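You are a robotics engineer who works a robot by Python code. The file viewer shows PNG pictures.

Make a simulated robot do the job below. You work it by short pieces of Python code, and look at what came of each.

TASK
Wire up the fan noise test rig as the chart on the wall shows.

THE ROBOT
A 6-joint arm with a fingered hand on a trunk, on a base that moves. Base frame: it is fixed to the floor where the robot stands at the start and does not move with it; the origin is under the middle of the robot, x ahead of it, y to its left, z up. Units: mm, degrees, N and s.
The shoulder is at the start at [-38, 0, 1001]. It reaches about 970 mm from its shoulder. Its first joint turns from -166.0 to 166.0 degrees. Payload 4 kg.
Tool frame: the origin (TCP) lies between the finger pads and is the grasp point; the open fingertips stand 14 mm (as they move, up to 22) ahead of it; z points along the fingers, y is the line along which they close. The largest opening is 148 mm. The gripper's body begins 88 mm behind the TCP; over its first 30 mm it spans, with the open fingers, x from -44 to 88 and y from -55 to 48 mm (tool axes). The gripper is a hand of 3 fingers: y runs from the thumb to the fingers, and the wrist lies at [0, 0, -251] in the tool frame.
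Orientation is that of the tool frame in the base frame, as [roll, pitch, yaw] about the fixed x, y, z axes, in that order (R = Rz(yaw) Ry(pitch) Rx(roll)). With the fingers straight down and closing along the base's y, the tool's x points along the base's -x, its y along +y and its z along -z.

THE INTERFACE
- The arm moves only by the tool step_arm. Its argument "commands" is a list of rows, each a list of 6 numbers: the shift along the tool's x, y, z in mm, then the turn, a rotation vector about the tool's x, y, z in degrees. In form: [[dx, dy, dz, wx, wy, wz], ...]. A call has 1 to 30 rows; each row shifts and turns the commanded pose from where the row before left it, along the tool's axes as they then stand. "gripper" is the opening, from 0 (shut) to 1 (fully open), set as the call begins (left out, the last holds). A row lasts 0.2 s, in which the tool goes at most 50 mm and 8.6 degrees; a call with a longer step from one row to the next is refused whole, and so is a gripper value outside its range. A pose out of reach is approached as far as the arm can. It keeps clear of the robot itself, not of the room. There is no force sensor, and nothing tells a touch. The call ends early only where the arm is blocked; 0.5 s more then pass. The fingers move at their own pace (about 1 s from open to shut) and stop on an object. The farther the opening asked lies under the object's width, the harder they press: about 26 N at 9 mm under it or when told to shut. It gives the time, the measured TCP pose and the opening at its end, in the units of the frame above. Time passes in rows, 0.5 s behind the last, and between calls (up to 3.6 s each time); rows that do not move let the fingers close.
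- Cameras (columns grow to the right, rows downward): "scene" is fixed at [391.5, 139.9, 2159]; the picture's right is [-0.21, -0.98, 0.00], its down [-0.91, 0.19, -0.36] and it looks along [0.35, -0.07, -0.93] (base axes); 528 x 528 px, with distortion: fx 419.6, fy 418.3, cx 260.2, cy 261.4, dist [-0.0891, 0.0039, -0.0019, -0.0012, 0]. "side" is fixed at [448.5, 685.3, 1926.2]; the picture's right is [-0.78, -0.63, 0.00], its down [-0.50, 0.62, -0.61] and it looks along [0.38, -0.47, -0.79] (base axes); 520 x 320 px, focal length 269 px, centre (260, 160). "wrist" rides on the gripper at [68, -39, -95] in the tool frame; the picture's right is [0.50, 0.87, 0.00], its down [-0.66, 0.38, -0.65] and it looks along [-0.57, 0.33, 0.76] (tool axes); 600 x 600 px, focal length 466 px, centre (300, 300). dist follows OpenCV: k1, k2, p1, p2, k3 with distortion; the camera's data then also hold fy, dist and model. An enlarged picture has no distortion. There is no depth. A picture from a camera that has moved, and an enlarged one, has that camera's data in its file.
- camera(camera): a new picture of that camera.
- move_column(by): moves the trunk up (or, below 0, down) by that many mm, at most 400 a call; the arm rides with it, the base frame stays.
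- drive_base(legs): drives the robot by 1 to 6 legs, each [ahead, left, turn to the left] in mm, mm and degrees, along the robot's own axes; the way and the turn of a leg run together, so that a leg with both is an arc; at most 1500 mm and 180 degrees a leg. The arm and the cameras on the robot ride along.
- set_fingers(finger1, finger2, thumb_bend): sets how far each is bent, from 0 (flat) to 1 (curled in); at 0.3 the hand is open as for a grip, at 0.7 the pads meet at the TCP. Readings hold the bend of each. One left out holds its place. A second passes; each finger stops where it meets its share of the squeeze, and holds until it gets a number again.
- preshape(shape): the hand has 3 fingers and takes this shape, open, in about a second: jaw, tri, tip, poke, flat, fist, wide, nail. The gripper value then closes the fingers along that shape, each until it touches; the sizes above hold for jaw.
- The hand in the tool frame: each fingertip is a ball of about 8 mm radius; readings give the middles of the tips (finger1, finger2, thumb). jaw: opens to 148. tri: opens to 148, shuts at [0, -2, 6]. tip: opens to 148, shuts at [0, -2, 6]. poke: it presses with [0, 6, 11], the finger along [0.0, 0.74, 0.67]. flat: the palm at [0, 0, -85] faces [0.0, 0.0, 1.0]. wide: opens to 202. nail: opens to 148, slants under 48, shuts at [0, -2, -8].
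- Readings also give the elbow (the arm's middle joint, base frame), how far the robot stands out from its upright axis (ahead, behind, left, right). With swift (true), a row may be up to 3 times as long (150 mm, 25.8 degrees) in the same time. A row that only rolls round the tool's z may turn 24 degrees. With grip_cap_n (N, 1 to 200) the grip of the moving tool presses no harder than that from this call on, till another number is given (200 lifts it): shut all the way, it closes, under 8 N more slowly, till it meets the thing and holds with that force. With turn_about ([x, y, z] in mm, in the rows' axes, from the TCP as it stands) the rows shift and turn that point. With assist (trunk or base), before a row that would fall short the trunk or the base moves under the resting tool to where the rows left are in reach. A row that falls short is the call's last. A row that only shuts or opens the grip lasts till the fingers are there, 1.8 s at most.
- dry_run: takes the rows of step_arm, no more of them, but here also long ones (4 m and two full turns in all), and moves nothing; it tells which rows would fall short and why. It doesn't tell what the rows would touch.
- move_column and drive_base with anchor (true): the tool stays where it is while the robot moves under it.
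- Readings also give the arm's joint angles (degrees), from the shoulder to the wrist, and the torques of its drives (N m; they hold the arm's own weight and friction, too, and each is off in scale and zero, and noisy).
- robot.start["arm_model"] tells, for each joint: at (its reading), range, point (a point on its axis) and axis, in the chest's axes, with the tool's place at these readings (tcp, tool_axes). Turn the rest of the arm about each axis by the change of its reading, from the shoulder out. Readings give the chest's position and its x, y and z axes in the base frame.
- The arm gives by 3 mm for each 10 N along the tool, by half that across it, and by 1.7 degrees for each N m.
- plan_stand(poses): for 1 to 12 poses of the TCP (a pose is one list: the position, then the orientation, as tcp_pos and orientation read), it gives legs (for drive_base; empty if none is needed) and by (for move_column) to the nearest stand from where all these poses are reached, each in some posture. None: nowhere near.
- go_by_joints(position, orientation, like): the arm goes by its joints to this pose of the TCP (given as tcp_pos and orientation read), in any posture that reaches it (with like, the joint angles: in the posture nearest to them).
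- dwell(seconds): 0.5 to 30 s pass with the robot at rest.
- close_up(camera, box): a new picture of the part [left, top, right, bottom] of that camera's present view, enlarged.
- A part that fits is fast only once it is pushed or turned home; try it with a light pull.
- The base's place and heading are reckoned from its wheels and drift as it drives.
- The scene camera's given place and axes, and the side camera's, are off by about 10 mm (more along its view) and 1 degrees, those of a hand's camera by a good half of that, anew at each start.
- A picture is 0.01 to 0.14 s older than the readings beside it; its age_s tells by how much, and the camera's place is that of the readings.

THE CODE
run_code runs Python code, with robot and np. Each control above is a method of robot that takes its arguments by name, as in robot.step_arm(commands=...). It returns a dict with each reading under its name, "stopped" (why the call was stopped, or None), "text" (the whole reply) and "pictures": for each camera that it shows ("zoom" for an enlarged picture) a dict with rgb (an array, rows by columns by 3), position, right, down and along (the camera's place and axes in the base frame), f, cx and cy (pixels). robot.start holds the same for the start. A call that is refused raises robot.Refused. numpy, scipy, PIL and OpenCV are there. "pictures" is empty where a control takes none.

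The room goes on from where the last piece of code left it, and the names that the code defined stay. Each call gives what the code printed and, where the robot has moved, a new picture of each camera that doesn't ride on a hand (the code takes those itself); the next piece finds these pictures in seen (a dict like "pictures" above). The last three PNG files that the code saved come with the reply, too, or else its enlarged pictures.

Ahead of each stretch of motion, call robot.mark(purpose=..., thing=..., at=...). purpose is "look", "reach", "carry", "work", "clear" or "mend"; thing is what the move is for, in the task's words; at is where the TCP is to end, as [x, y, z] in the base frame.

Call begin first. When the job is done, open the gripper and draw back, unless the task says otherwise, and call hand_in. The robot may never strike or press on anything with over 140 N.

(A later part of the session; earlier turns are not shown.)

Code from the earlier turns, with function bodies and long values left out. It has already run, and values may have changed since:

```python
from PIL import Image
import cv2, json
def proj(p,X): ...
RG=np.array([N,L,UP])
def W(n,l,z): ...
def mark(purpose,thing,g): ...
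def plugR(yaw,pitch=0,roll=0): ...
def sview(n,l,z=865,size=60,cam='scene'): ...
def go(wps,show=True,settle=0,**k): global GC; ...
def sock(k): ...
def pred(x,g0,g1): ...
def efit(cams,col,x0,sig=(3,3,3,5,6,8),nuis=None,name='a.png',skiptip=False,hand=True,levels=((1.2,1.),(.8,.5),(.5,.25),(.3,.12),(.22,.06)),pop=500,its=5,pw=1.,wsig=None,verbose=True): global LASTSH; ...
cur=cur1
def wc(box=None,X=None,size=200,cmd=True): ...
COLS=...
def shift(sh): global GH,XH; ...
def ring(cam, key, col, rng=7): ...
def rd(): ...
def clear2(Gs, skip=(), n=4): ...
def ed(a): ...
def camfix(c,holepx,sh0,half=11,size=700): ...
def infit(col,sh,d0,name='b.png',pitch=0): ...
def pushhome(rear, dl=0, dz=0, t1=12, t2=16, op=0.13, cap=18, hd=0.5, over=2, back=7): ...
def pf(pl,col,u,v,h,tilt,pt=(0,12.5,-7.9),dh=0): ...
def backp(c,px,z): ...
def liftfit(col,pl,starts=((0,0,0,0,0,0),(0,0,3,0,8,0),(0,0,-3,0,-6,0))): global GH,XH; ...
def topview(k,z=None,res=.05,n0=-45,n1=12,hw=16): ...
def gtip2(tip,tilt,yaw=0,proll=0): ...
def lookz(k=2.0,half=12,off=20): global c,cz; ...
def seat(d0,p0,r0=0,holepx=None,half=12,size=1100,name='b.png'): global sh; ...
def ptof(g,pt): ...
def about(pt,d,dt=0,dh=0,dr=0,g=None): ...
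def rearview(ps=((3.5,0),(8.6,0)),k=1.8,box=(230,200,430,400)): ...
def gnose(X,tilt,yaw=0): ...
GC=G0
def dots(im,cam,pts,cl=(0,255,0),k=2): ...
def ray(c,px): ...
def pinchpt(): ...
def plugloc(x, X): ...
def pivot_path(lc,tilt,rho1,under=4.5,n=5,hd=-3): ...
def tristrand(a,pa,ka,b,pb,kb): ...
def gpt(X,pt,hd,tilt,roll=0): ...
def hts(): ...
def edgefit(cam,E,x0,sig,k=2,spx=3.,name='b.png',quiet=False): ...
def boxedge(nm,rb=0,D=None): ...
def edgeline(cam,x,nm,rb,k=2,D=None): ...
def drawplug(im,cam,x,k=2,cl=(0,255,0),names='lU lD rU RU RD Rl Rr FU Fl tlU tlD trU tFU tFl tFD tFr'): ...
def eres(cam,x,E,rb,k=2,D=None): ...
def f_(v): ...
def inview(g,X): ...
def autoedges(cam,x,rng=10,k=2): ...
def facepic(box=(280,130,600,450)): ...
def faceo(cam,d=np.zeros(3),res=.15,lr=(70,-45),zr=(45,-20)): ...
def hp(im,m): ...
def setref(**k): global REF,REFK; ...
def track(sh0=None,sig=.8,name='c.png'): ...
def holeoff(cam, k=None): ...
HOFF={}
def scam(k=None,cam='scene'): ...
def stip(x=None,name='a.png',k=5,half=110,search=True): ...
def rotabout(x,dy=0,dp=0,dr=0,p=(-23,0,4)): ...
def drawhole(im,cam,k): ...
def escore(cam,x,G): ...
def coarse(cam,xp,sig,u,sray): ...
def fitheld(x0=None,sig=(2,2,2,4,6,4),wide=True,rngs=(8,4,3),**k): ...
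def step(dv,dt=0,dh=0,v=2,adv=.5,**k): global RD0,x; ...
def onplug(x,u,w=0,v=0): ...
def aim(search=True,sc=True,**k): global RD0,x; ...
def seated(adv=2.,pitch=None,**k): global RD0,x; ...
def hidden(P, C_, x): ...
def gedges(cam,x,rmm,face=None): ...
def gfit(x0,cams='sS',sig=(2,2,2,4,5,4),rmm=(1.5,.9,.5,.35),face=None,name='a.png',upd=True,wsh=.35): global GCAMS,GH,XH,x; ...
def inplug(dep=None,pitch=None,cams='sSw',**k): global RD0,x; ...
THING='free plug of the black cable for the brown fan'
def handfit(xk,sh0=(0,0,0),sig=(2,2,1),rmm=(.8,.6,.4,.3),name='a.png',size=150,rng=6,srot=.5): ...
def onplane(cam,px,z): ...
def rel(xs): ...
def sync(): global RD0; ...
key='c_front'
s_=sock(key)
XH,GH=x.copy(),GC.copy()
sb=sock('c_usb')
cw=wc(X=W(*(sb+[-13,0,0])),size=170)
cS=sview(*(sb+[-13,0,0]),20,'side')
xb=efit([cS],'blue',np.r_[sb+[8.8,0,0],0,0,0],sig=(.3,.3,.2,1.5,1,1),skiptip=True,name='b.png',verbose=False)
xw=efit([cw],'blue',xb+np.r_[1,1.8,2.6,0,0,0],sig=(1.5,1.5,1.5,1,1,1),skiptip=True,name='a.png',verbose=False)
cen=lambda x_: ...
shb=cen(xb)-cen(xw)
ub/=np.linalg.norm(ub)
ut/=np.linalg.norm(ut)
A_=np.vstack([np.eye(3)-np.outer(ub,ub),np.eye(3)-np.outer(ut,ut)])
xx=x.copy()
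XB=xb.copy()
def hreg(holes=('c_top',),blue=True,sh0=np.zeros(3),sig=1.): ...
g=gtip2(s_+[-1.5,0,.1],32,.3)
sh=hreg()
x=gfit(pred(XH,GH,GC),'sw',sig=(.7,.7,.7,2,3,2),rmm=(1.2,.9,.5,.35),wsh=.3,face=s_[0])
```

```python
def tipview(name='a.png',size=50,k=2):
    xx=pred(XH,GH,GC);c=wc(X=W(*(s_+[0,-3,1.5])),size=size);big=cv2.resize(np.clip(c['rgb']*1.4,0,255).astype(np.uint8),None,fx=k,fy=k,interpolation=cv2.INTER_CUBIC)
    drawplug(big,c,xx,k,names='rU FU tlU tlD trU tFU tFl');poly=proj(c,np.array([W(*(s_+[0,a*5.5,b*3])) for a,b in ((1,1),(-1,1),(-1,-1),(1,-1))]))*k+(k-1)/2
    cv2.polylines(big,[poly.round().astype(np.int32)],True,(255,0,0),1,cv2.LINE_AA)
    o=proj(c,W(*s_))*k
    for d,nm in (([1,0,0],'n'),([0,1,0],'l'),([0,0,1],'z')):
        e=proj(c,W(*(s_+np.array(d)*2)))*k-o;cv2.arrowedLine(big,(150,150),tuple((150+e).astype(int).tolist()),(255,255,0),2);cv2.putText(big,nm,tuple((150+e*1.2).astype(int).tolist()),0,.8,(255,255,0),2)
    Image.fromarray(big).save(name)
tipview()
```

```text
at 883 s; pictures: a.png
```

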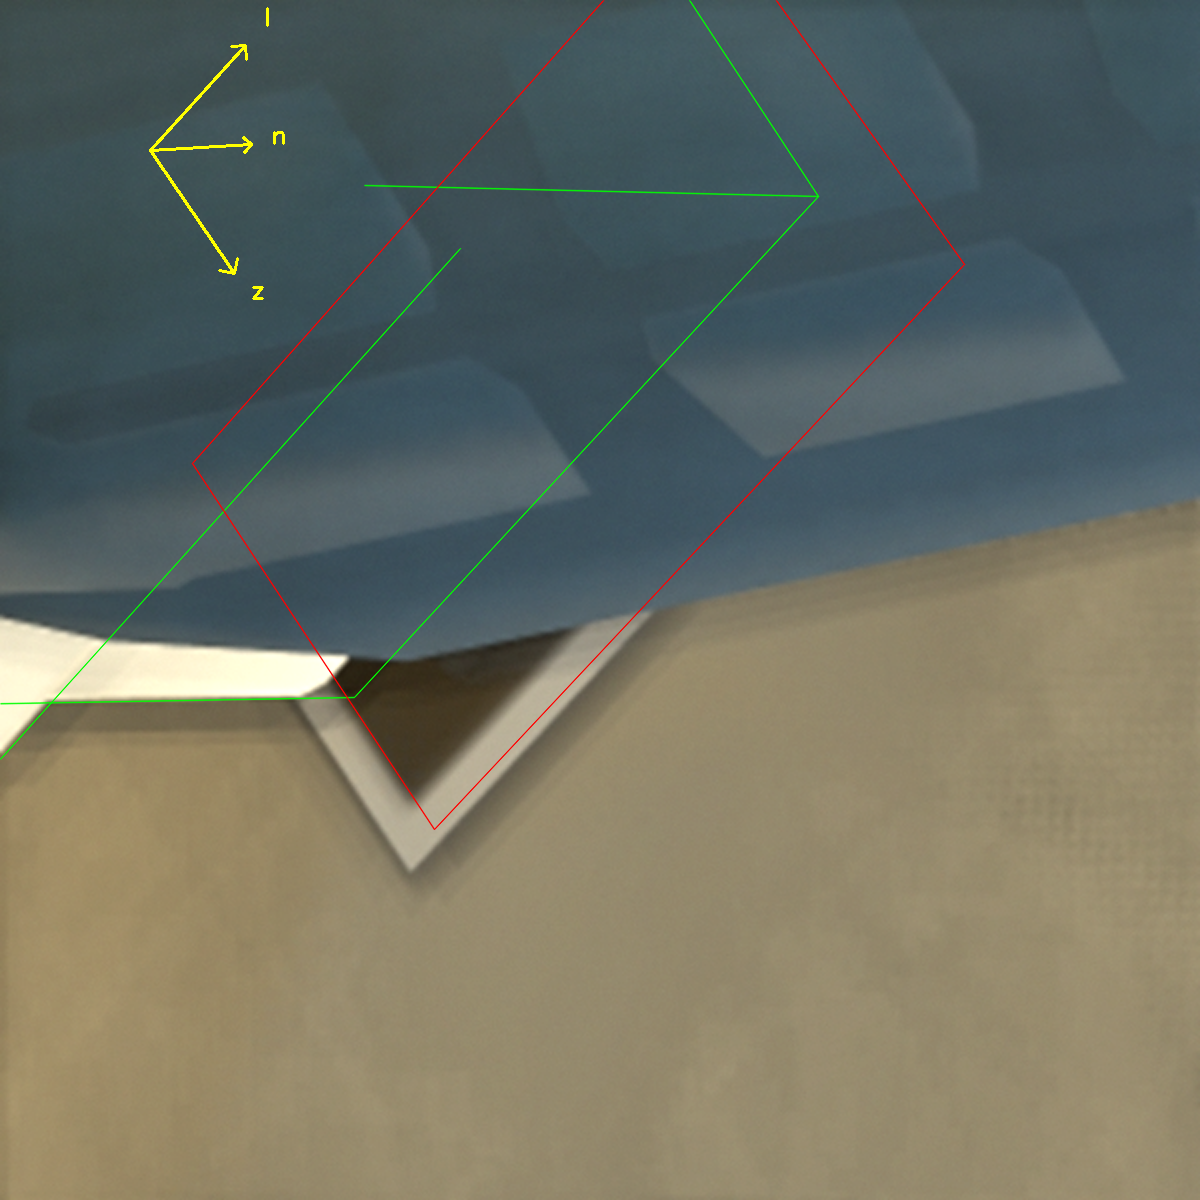

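```python
shift(np.array([0,-.2,.15]));RD0=rd()
pp=pinchpt();mark('work',THING,about(pp,np.array([7,0,1.])))
go([about(pp,np.array([1.4,-.6,.35])),about(pp,np.array([3.8,-.6,.45]))],cmd=True,v=1.3);sync();sh=hreg();shift(sh);RD0=rd()
x=gfit(pred(XH,GH,GC),'w',sig=(.7,.7,.7,2,3,2),rmm=(1.2,.9,.5,.35),wsh=.05,face=s_[0],name='c.png');print(rel(x),cur['joint torques']);tipview()
```

```text
t 883.7 g [ 962.67 -180.15  906.76   -0.33   32.1    -0.8 ] err [-3.14 -1.17  2.03  0.04  0.1  -0.02] q [ 14.   16.2  87.1  16.7  33.4 -24.3] tips [[13.7, 6.0, -9.5], [-13.5, 5.3, -9.2]]
c_top [ 0.  -0.8  1.6] 0.96
hreg [ 0.47  0.43 -1.2 ] chi 10.0
plug rel [ 0.07 -0.82  0.62] ypr [-1.54  1.16  0.1 ] sd [0.26 0.28 0.21 0.38 0.28 0.57] n [33] wrist off [-0.  0. -0.]
[[8.4, 13.9, 6.4], [8.5, -13.3, 6.2]] [2.09, -18.99, 0.28, -8.04, 0.24, -0.8, 0.13]
at 884 s; pictures: scene, side, b.png, c.png, a.png
```

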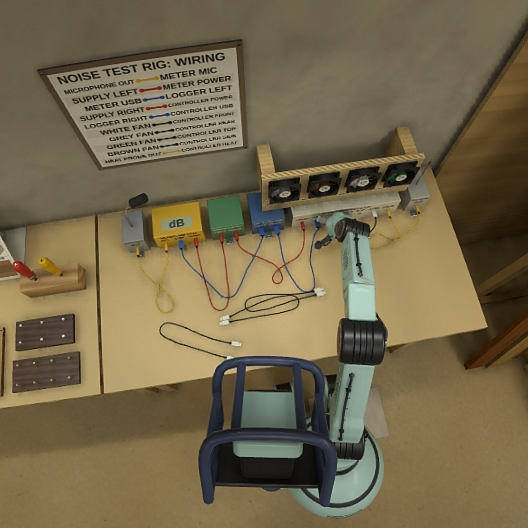

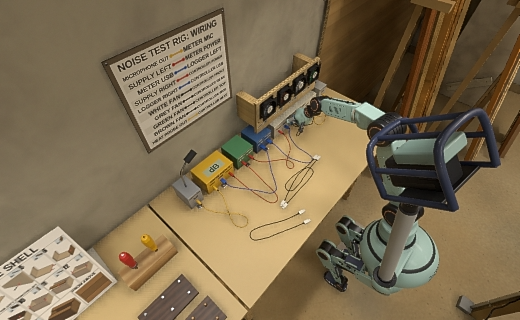

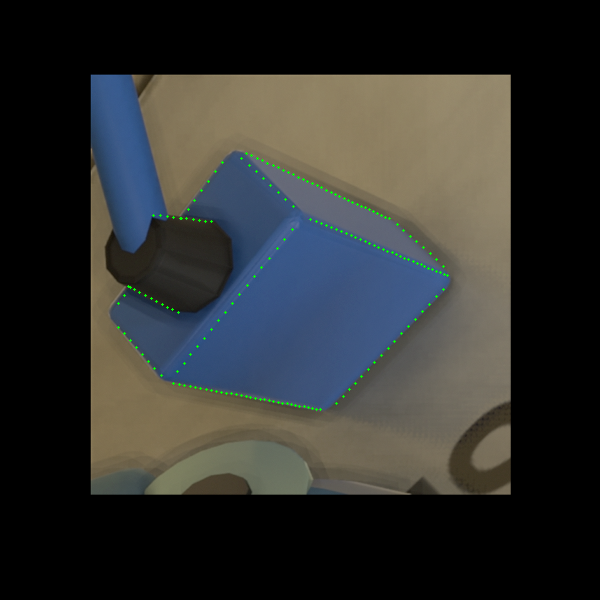

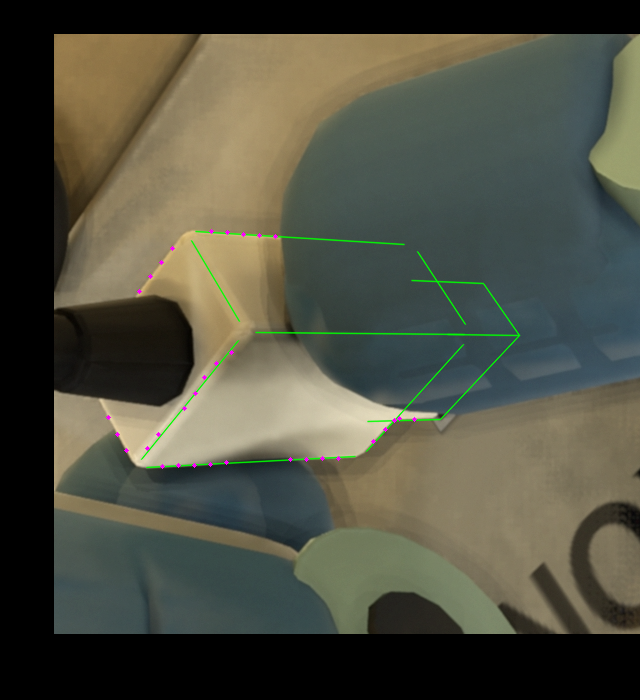

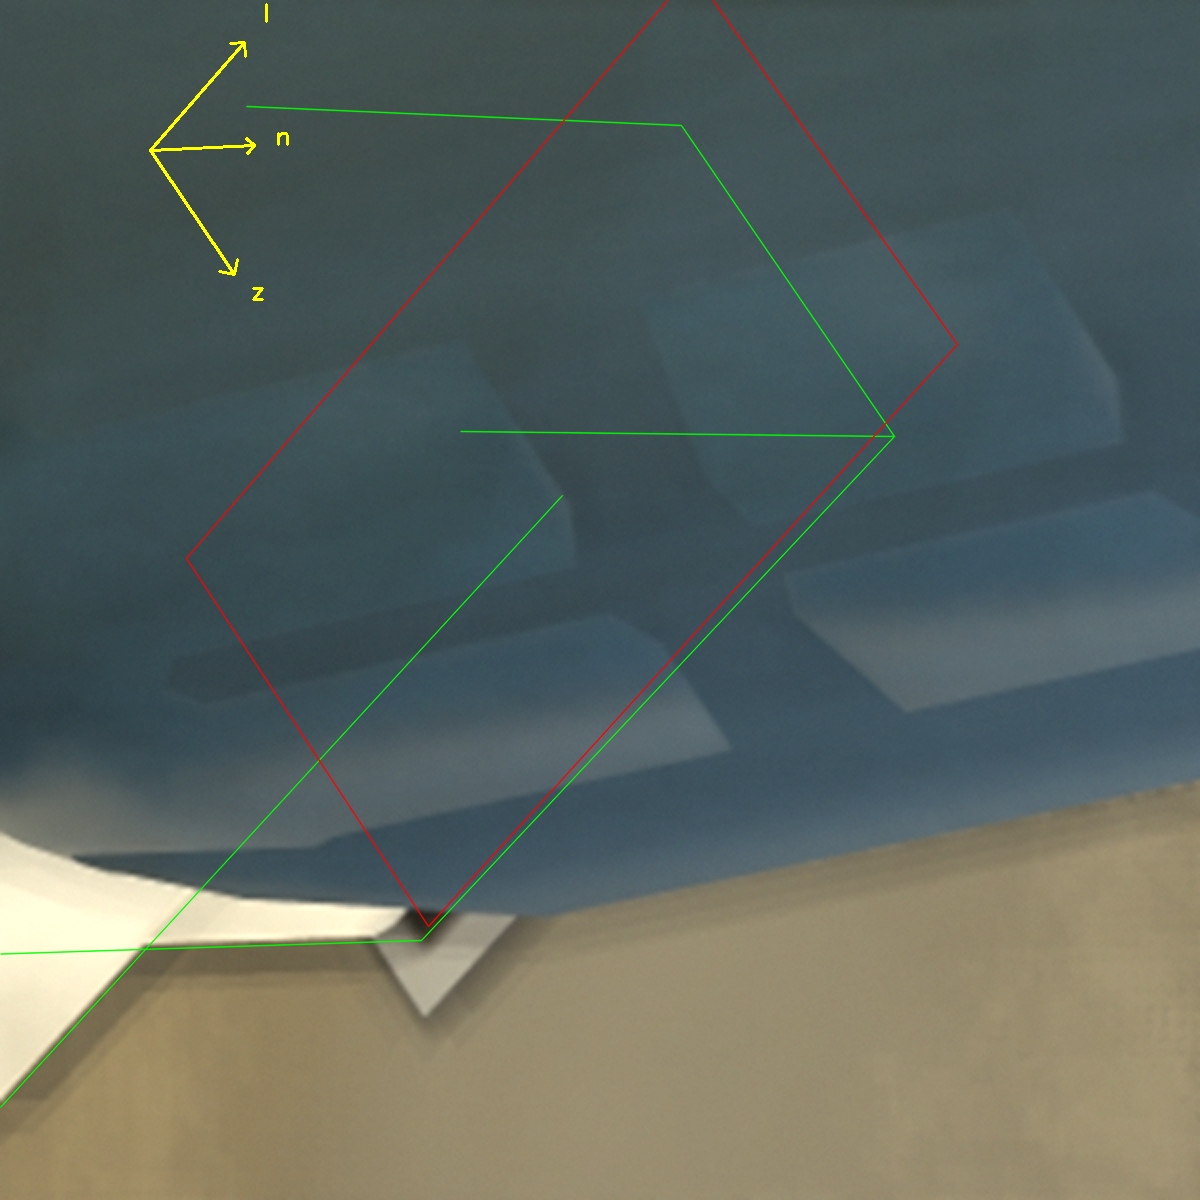

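```python
pp=pinchpt()
go([about(pp,np.array([-1.2,.7,-.2])),about(pp,np.array([-.6,1.1,-.4])),about(pp,np.array([2.8,1.1,-.5]))],cmd=True,v=1.1);sync();sh=hreg();shift(sh);RD0=rd()
x=gfit(pred(XH,GH,GC),'w',sig=(.7,.7,.7,2,3,2),rmm=(1.2,.9,.5,.35),wsh=.05,face=s_[0],name='c.png');print(rel(x),cur['joint torques']);tipview()
```

```text
t 885.5 g [ 965.43 -181.1   906.16   -0.33   32.1    -0.8 ] err [-2.43 -2.71  0.67  0.04  0.1  -0.02] q [ 13.8  16.5  86.6  16.4  33.5 -23.8] tips [[13.7, 6.0, -9.5], [-13.4, 5.3, -8.8]]
c_top [ 0.  -1.7  0.3] 0.96
hreg [ 0.39  1.06 -0.45] chi 1.6
plug rel [ 1.54 -1.6  -0.37] ypr [-3.56  1.77  1.41] sd [0.25 0.24 0.18 0.33 0.24 0.58] n [31] wrist off [-0. -0. -0.]
[[9.6, 14.3, 6.2], [10.9, -12.8, 6.3]] [2.47, -18.74, 0.44, -8.49, 0.21, -0.82, 0.16]
at 886 s; pictures: scene, side, b.png, c.png, a.png
```

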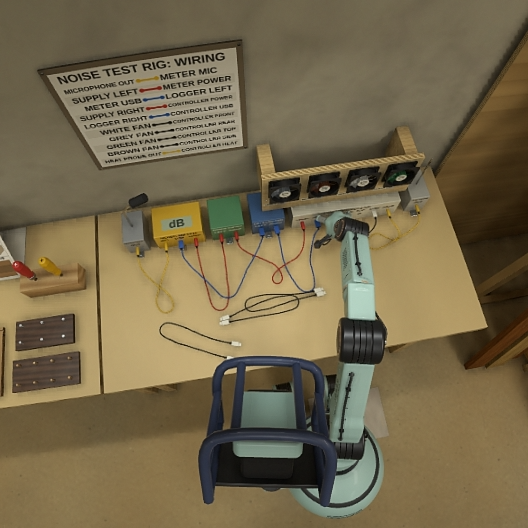

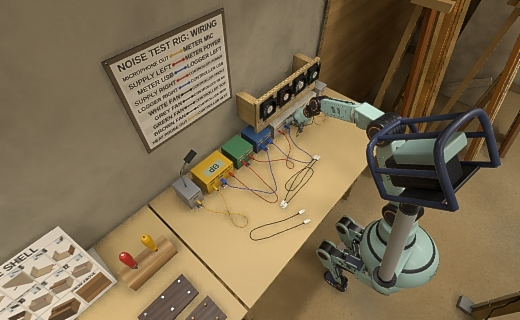

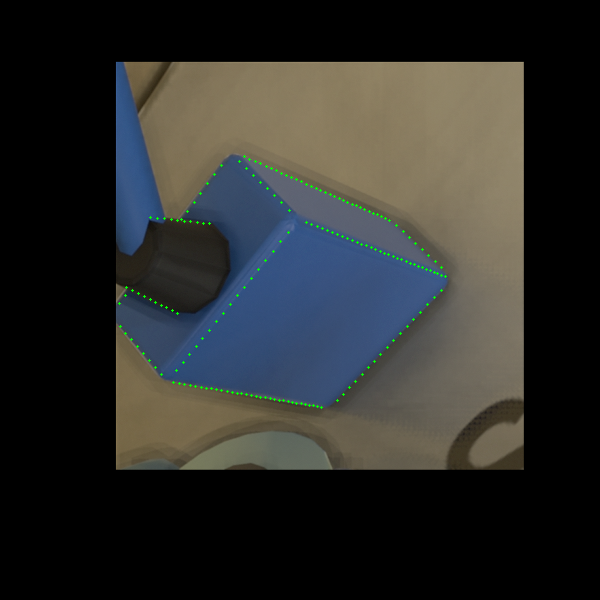

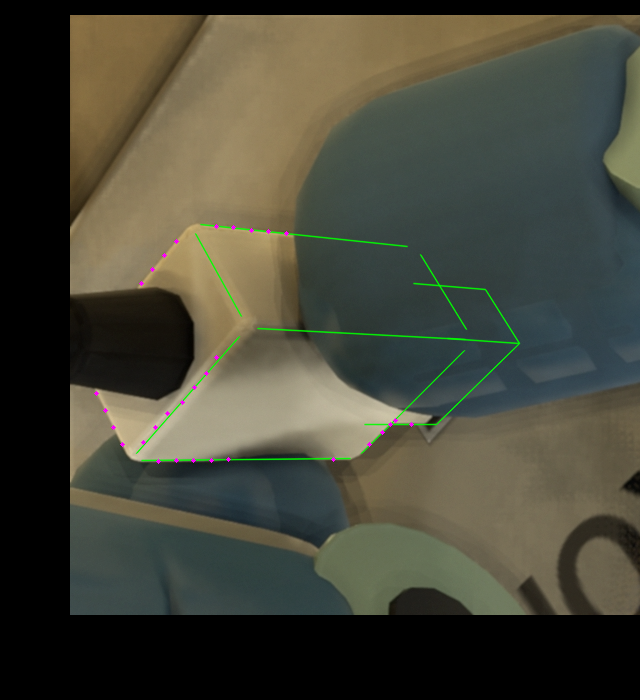

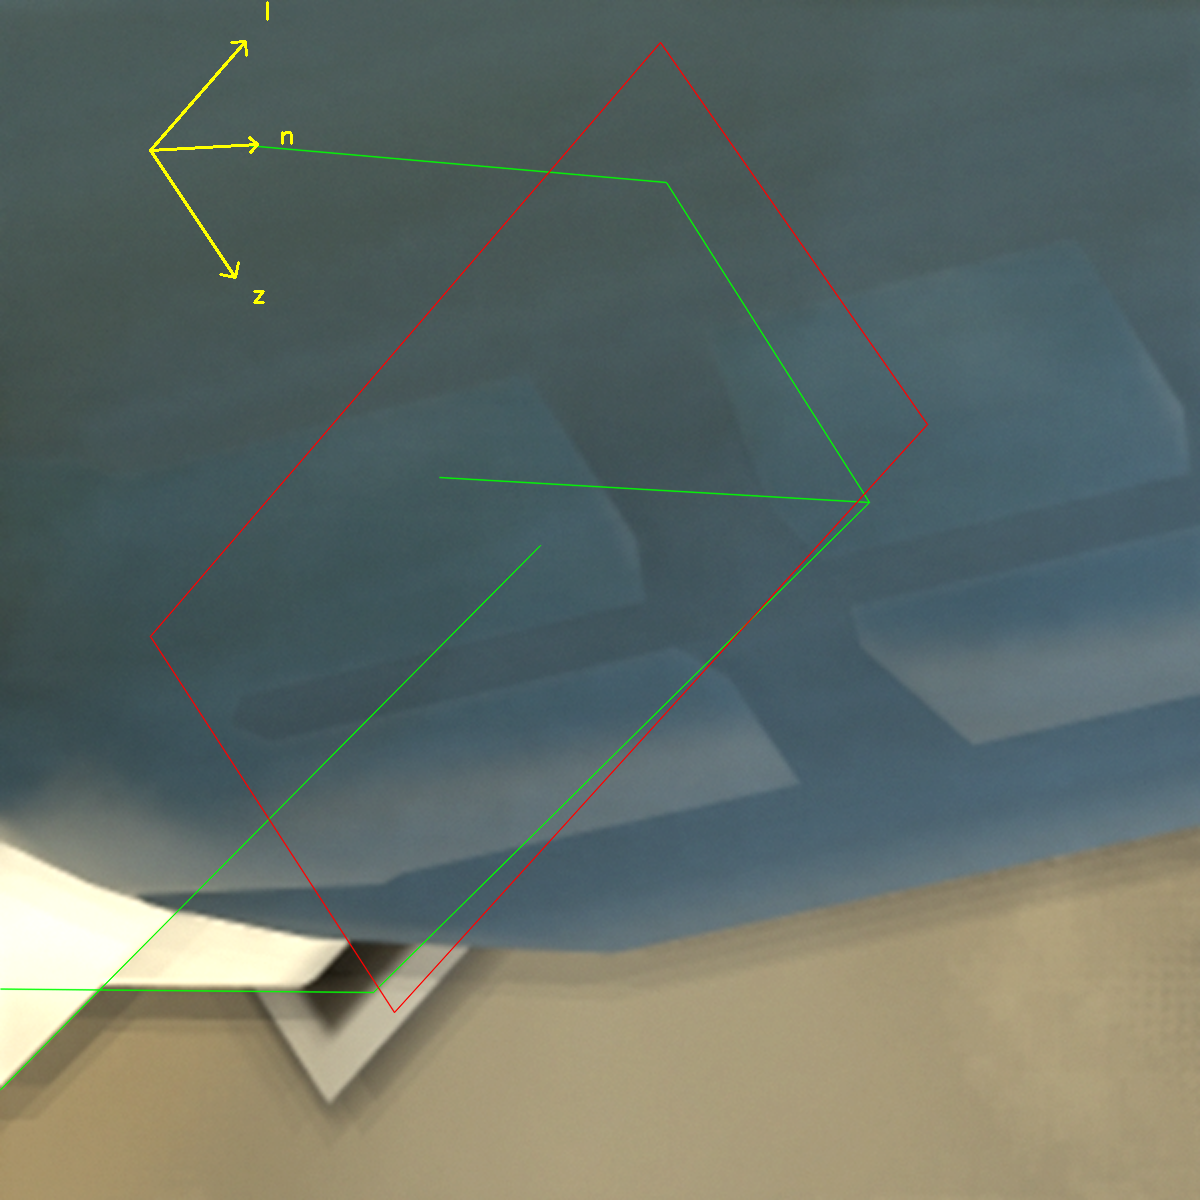

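```python
def corner(size=50):
    # the hole's upper right dark corner and the model's, in the wrist picture
    c=wc(X=W(*(s_+[0,-3,1.5])),size=size);return c
xt=x.copy();xt[:3]=s_+[0,-.6,-.2];d=xt[:3]-x[:3];shift(d);RD0=rd();print(d)
pp=pinchpt()
go([about(pp,np.array([-2.6,.9,.6]),dt=2)],cmd=True,v=1.5,w=1,grip_cap_n=14,settle=2);sync();sh=hreg(blue=False);shift(sh);RD0=rd()
x=gfit(pred(XH,GH,GC),'sw',sig=(1,1,1,2,3,2),rmm=(1.5,1.2,.9,.5,.35),wsh=.3,face=s_[0],name='c.png');print(rel(x),cur['joint torques']);tipview()
```

```text
[-1.54  1.    0.17]
t 886.7 g [ 963.17 -179.69  906.11   -0.53   33.6    -0.9 ] err [-0.89 -2.2   0.33 -0.16 -0.4  -0.12] q [ 13.9  15.6  88.6  17.9  30.9 -25.4] tips [[13.0, 5.1, -8.5], [-13.7, 6.9, -9.0]]
c_top [ 0.  -0.8 -1.1] 0.95
hreg [0.45 0.04 0.82] chi 0.9
plug rel [-1.05  0.89  0.71] ypr [-3.36  1.69  1.51] sd [0.39 0.37 0.33 0.34 0.24 0.54] n [0, 30] wrist off [ 0.04 -0.    0.01]
[[8.7, 13.5, 4.7], [11.3, -13.0, 7.1]] [2.08, -18.69, 0.47, -7.91, 0.14, -0.5, 0.14]
at 887 s; pictures: scene, side, c.png, a.png
```

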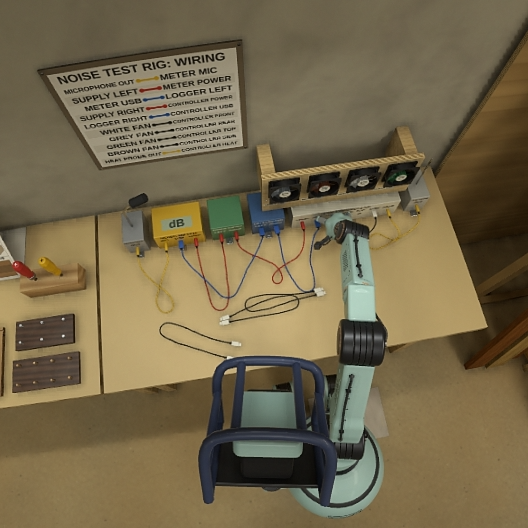

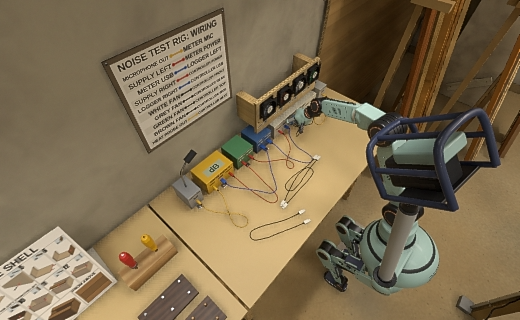

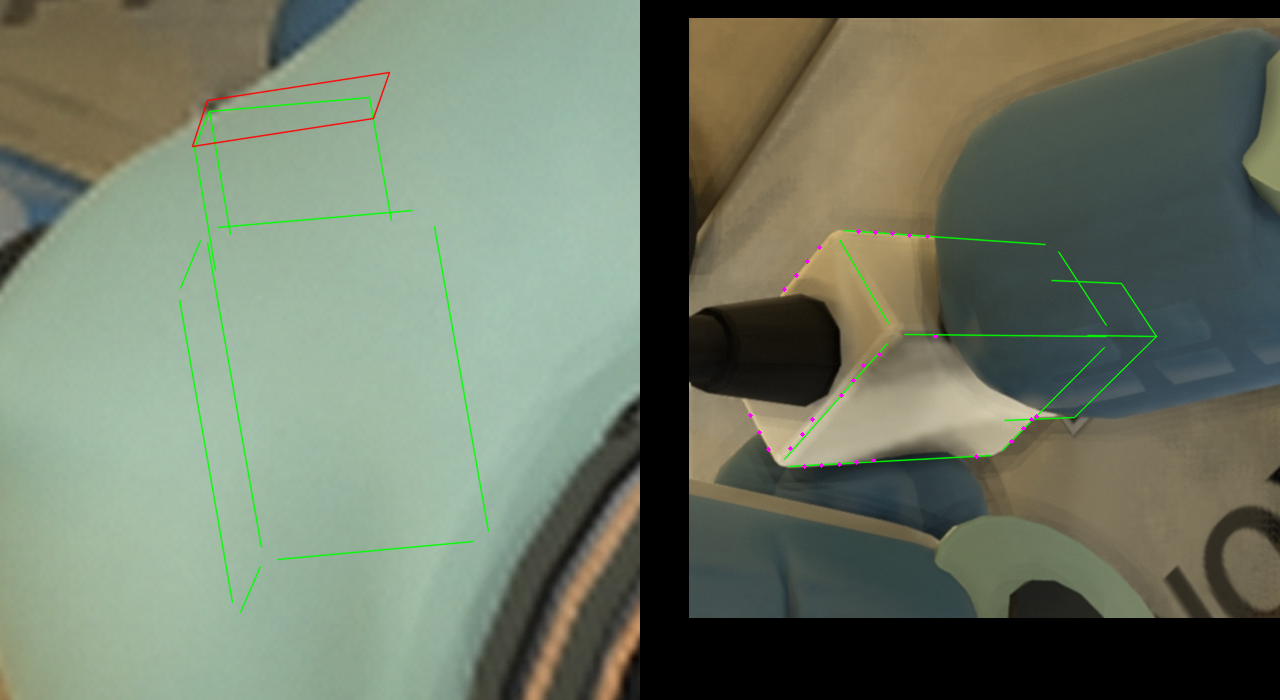

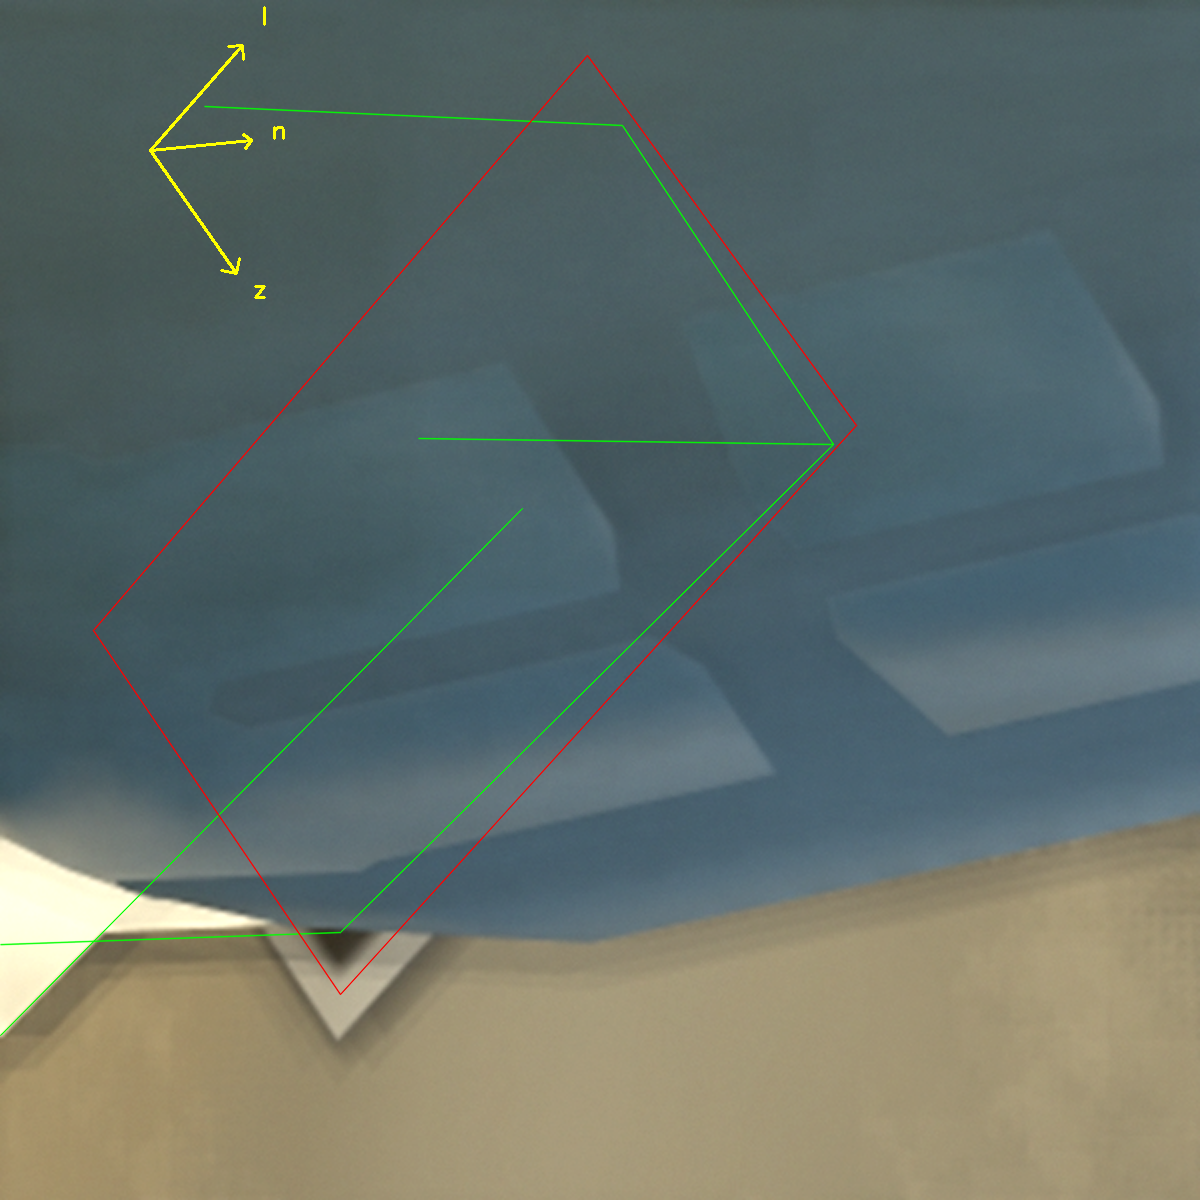

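```python
def holeviews(name='b.png',k=12,half=45):
    V=[];xx=pred(XH,GH,GC)
    for nm in ('scene','side'):
        c_=sview(*s_,14,nm)
        if (key,nm) in HOFF: c_['cx']+=HOFF[key,nm][0];c_['cy']+=HOFF[key,nm][1]
        big=cv2.resize(np.clip(c_['rgb']*1.3,0,255).astype(np.uint8),None,fx=k,fy=k,interpolation=cv2.INTER_CUBIC);raw=big.copy();drawplug(big,c_,xx,k,names='lU lD rU RU Rl FU Fl tlU tlD trU tFU tFl');drawhole(big,c_,k)
        cx,cy=(proj(c_,W(*(s_+[-3,0,0])))*k).astype(int);h=half*k*2//3;w=half*k*7//8
        V.append(np.vstack([np.pad(im,((600,600),(600,600),(0,0)))[cy+600-h:cy+600+h,cx+600-w:cx+600+w] for im in (raw,big)]))
    Image.fromarray(np.hstack(V)).save(name)
holeviews()
```

```text
at 887 s; pictures: b.png
```

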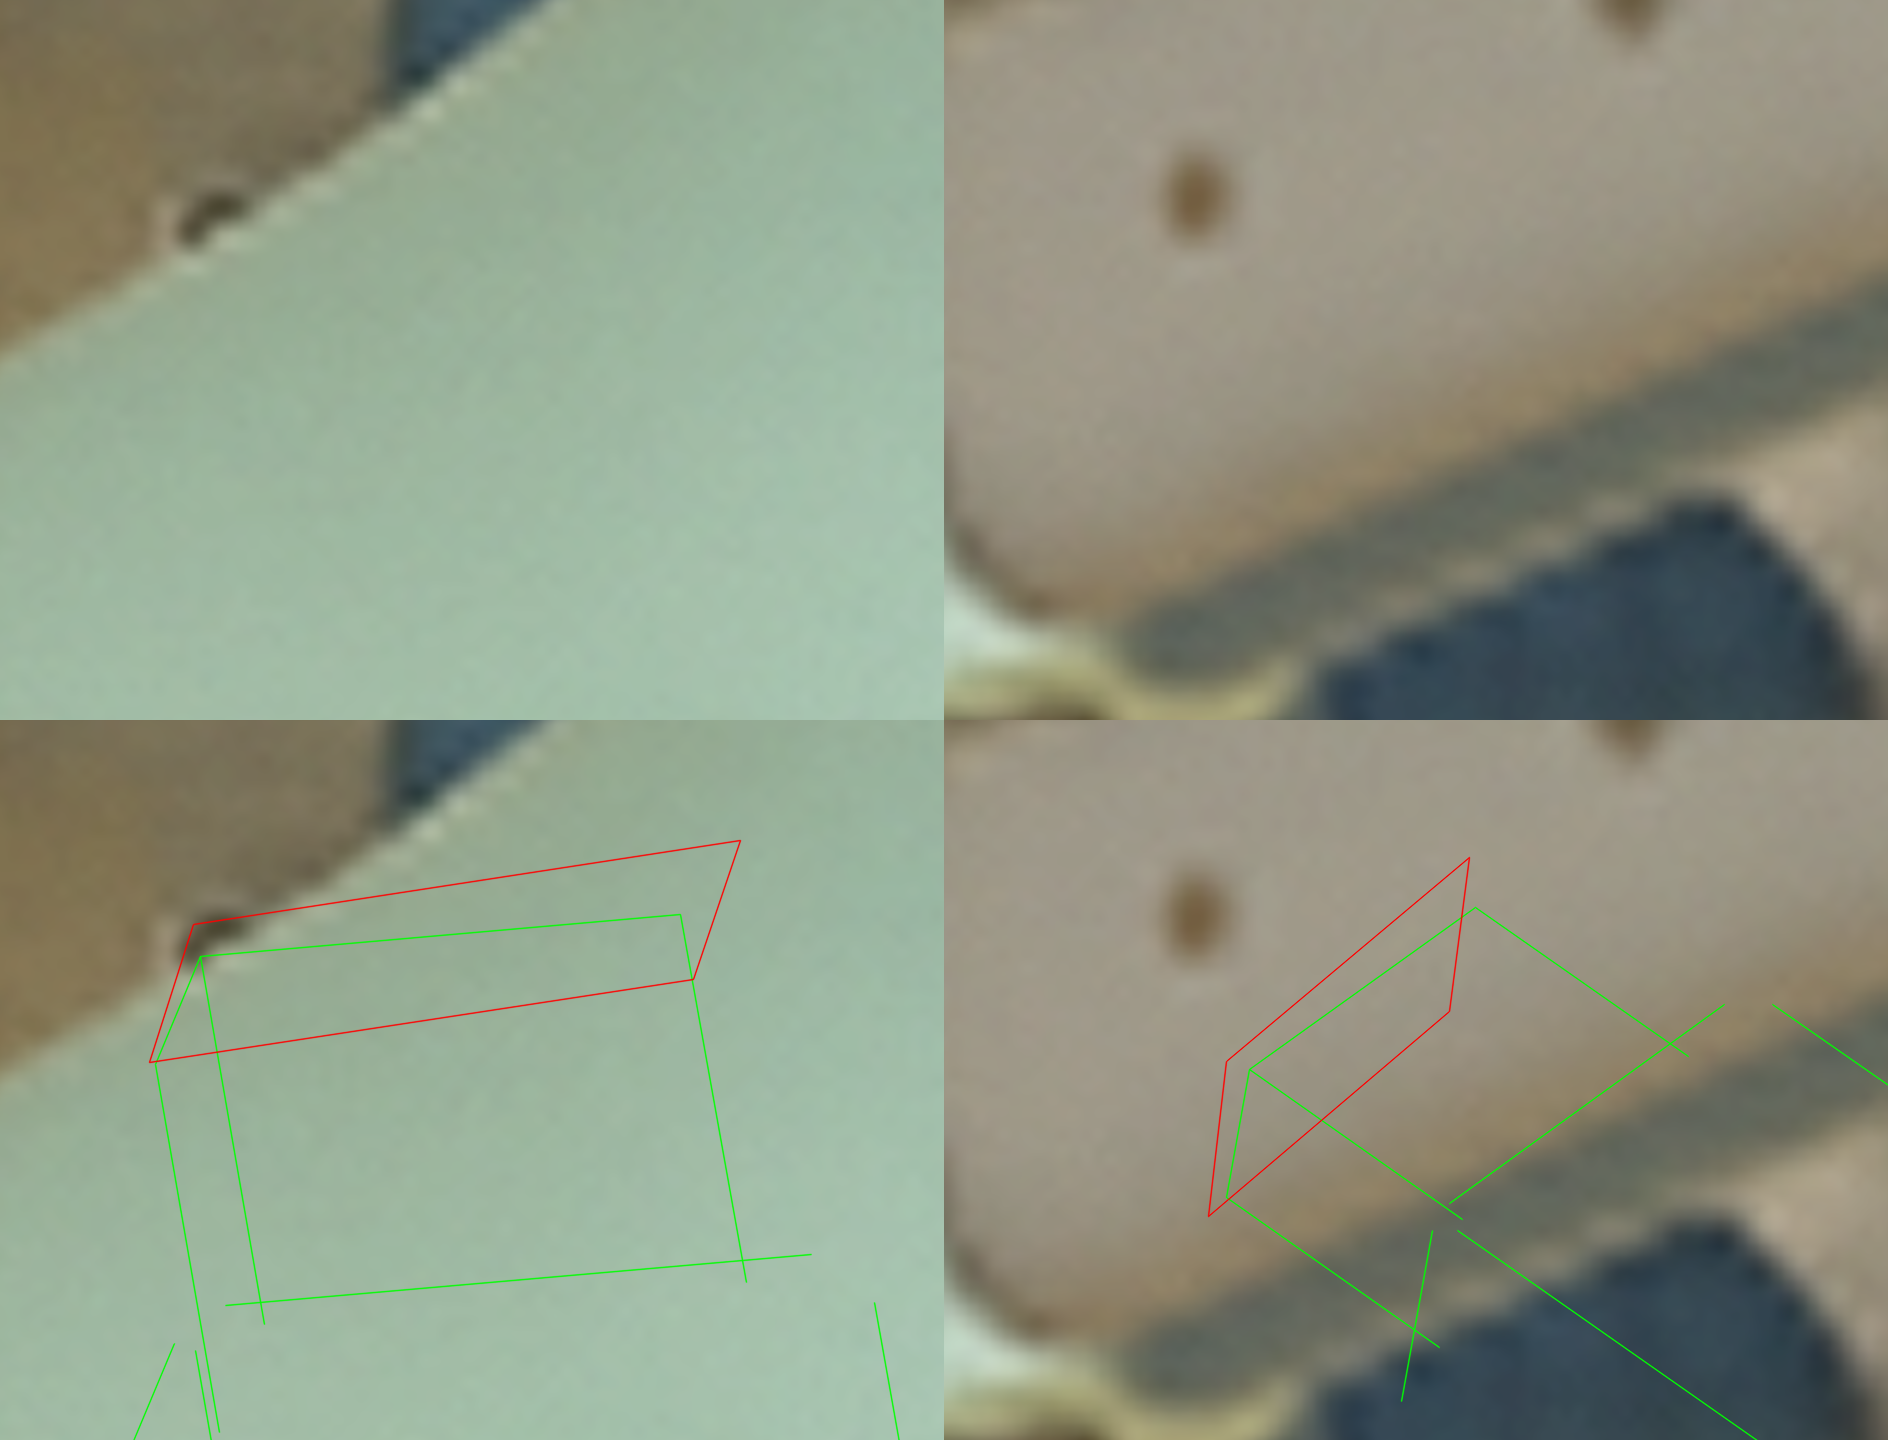

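```python
d=s_+[-.8,.4,.7]-x[:3];shift(d);RD0=rd();pp=pinchpt()
go([about(pp,np.array([.7,-.2,-.6])),about(pp,np.array([4.6,-.3,-.4]))],cmd=True,v=1.5);sync();sh=hreg(blue=False);shift(sh);RD0=rd()
xb_=pred(XH,GH,GC);xb_[0]-=1
x=gfit(xb_,'w',sig=(1.5,1,1,2,3,2),rmm=(2,1.5,1.2,.9,.5,.35),wsh=.05,face=s_[0],name='c.png');print(rel(x),cur['joint torques'],clear2([GC]));tipview()
```

```text
t 888.0 g [ 968.   -178.25  904.71   -0.53   33.6    -0.8 ] err [-1.71 -0.53 -0.76 -0.16 -0.4  -0.02] q [ 13.7  16.1  87.9  17.5  31.1 -24.8] tips [[13.4, 5.3, -9.7], [-13.5, 5.0, -9.8]]
c_top [ 0.   4.  -0.2] 0.94
hreg [-1.54 -1.21  0.95] chi 5.0
plug rel [0.87 0.38 0.37] ypr [-4.47  2.35  2.24] sd [0.27 0.29 0.22 0.39 0.31 0.59] n [31] wrist off [-0.  0. -0.]
[[9.6, 13.9, 5.7], [11.2, -12.9, 7.0]] [1.77, -19.2, 0.43, -8.18, 0.36, -1.11, 0.05] [(3.2, 'device', 'f1dip'), (3.8, 'device', 'f2dip'), (4.1, 'c_usb', 'f1dip'), (6.1, 'device', 'thtip')]
at 888 s; pictures: scene, side, c.png, a.png
```

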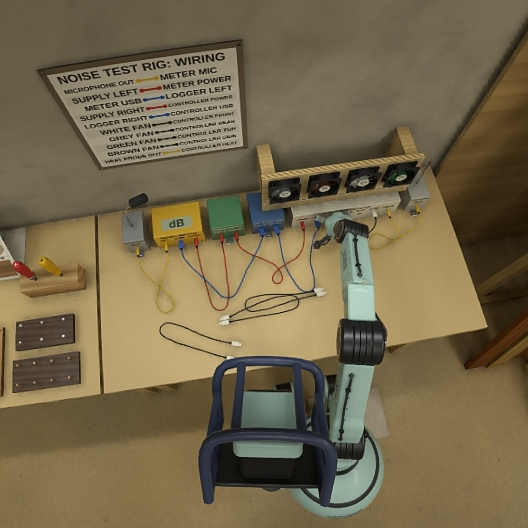

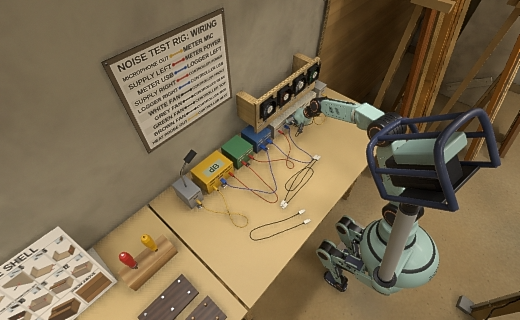

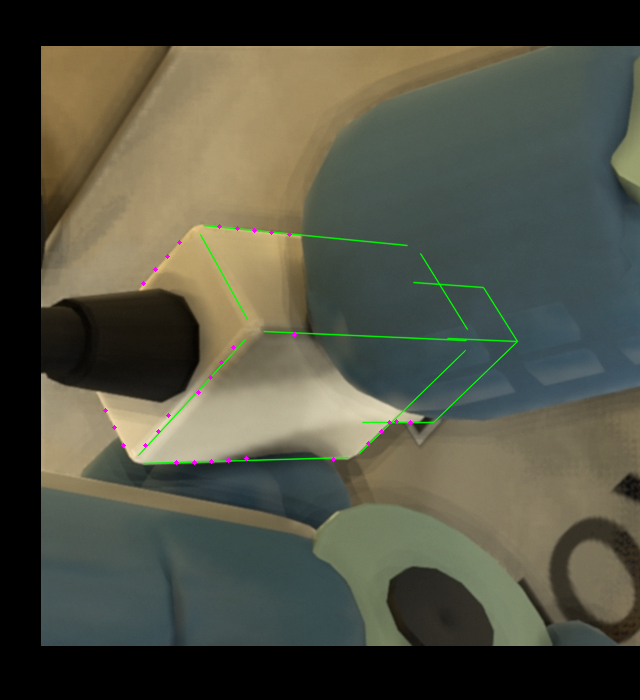

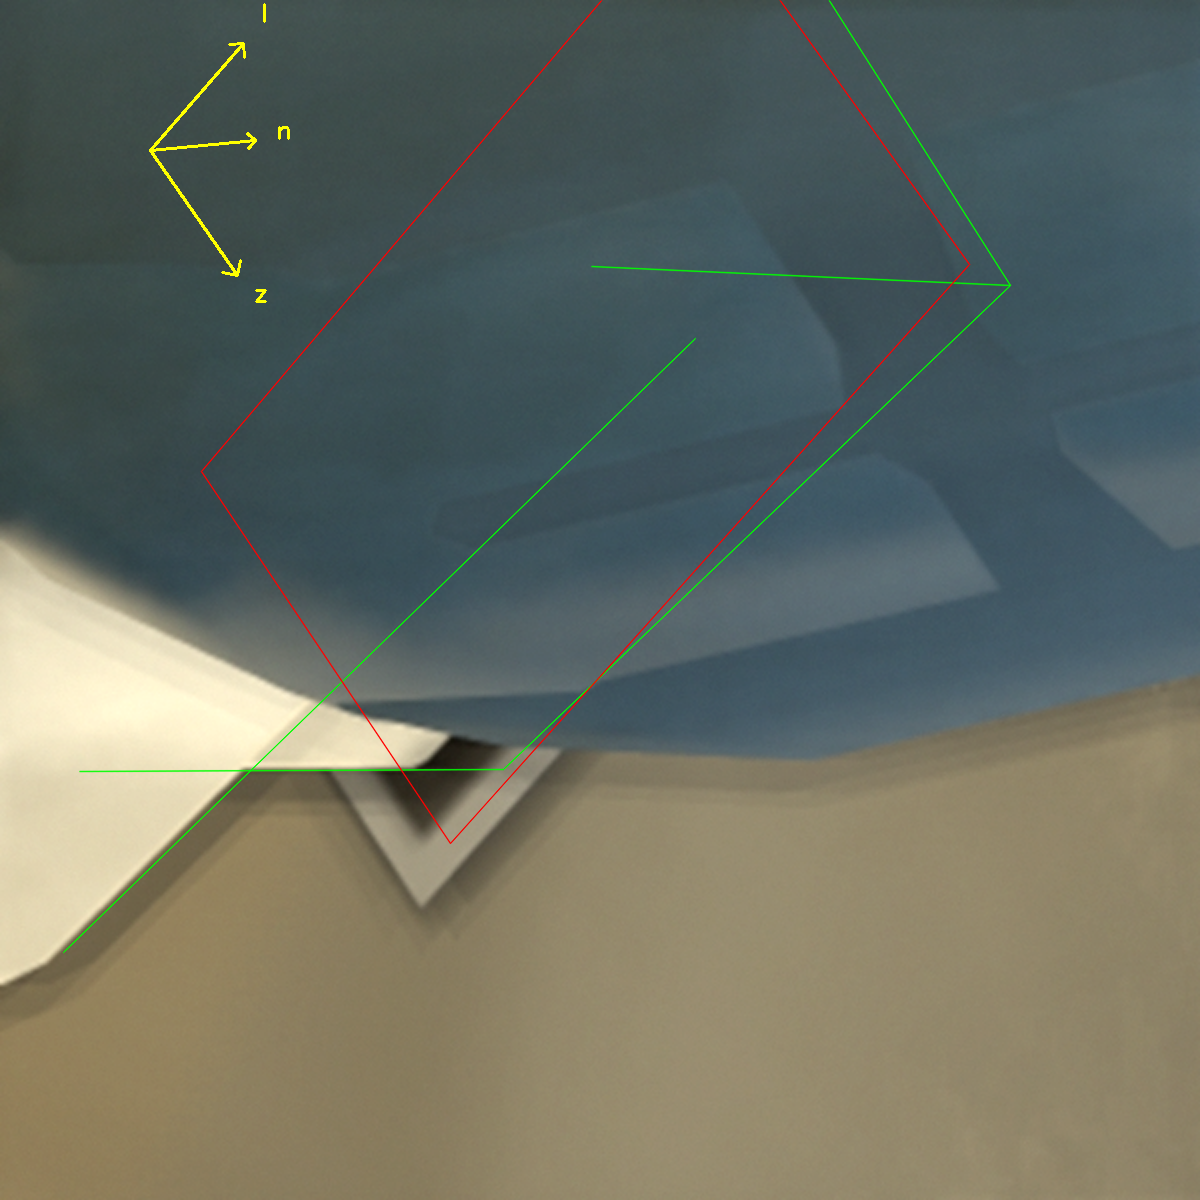

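```python
d=s_+[1.4,0,0]-x[:3];shift(d);RD0=rd();pp=pinchpt()
go([about(pp,np.array([2.6,-.5,.4]),dt=2)],cmd=True,v=3,w=2,grip_cap_n=17);sync();sh=hreg(blue=False);shift(sh);RD0=rd()
xb_=pred(XH,GH,GC);xb_[0]-=1;xb_[2]=s_[2];xb_[4]-=2
x=gfit(xb_,'w',sig=(1.5,1,1,2,3,2),rmm=(2,1.5,1.2,.9,.5,.35),wsh=.05,face=s_[0],name='c.png');print(rel(x),cur['joint torques'],clear2([GC]));tipview()
```

```text
t 888.9 g [ 970.44 -178.9   907.17   -0.53   35.7    -0.8 ] err [-1.1  -0.82  1.61 -0.16 -0.3  -0.02] q [ 13.9  15.8  89.1  20.4  28.4 -27.6] tips [[13.7, 5.2, -10.0], [-13.5, 5.0, -9.8]]
c_top [ 0.  -1.   0.9] 0.95
hreg [ 0.29  0.47 -0.99] chi 1.4
plug rel [0.9  0.23 0.14] ypr [-3.34  0.92  0.82] sd [0.24 0.23 0.15 0.37 0.2  0.48] n [34] wrist off [-0.  0.  0.]
[[12.7, 14.3, 6.9], [14.1, -12.9, 7.3]] [2.42, -18.76, 0.5, -8.13, 0.38, -1.02, 0.11] [(0.3, 'device', 'f1dip'), (0.9, 'device', 'f2dip'), (3.8, 'device', 'thtip'), (5.1, 'c_usb', 'f1dip')]
at 889 s; pictures: scene, side, c.png, a.png
```

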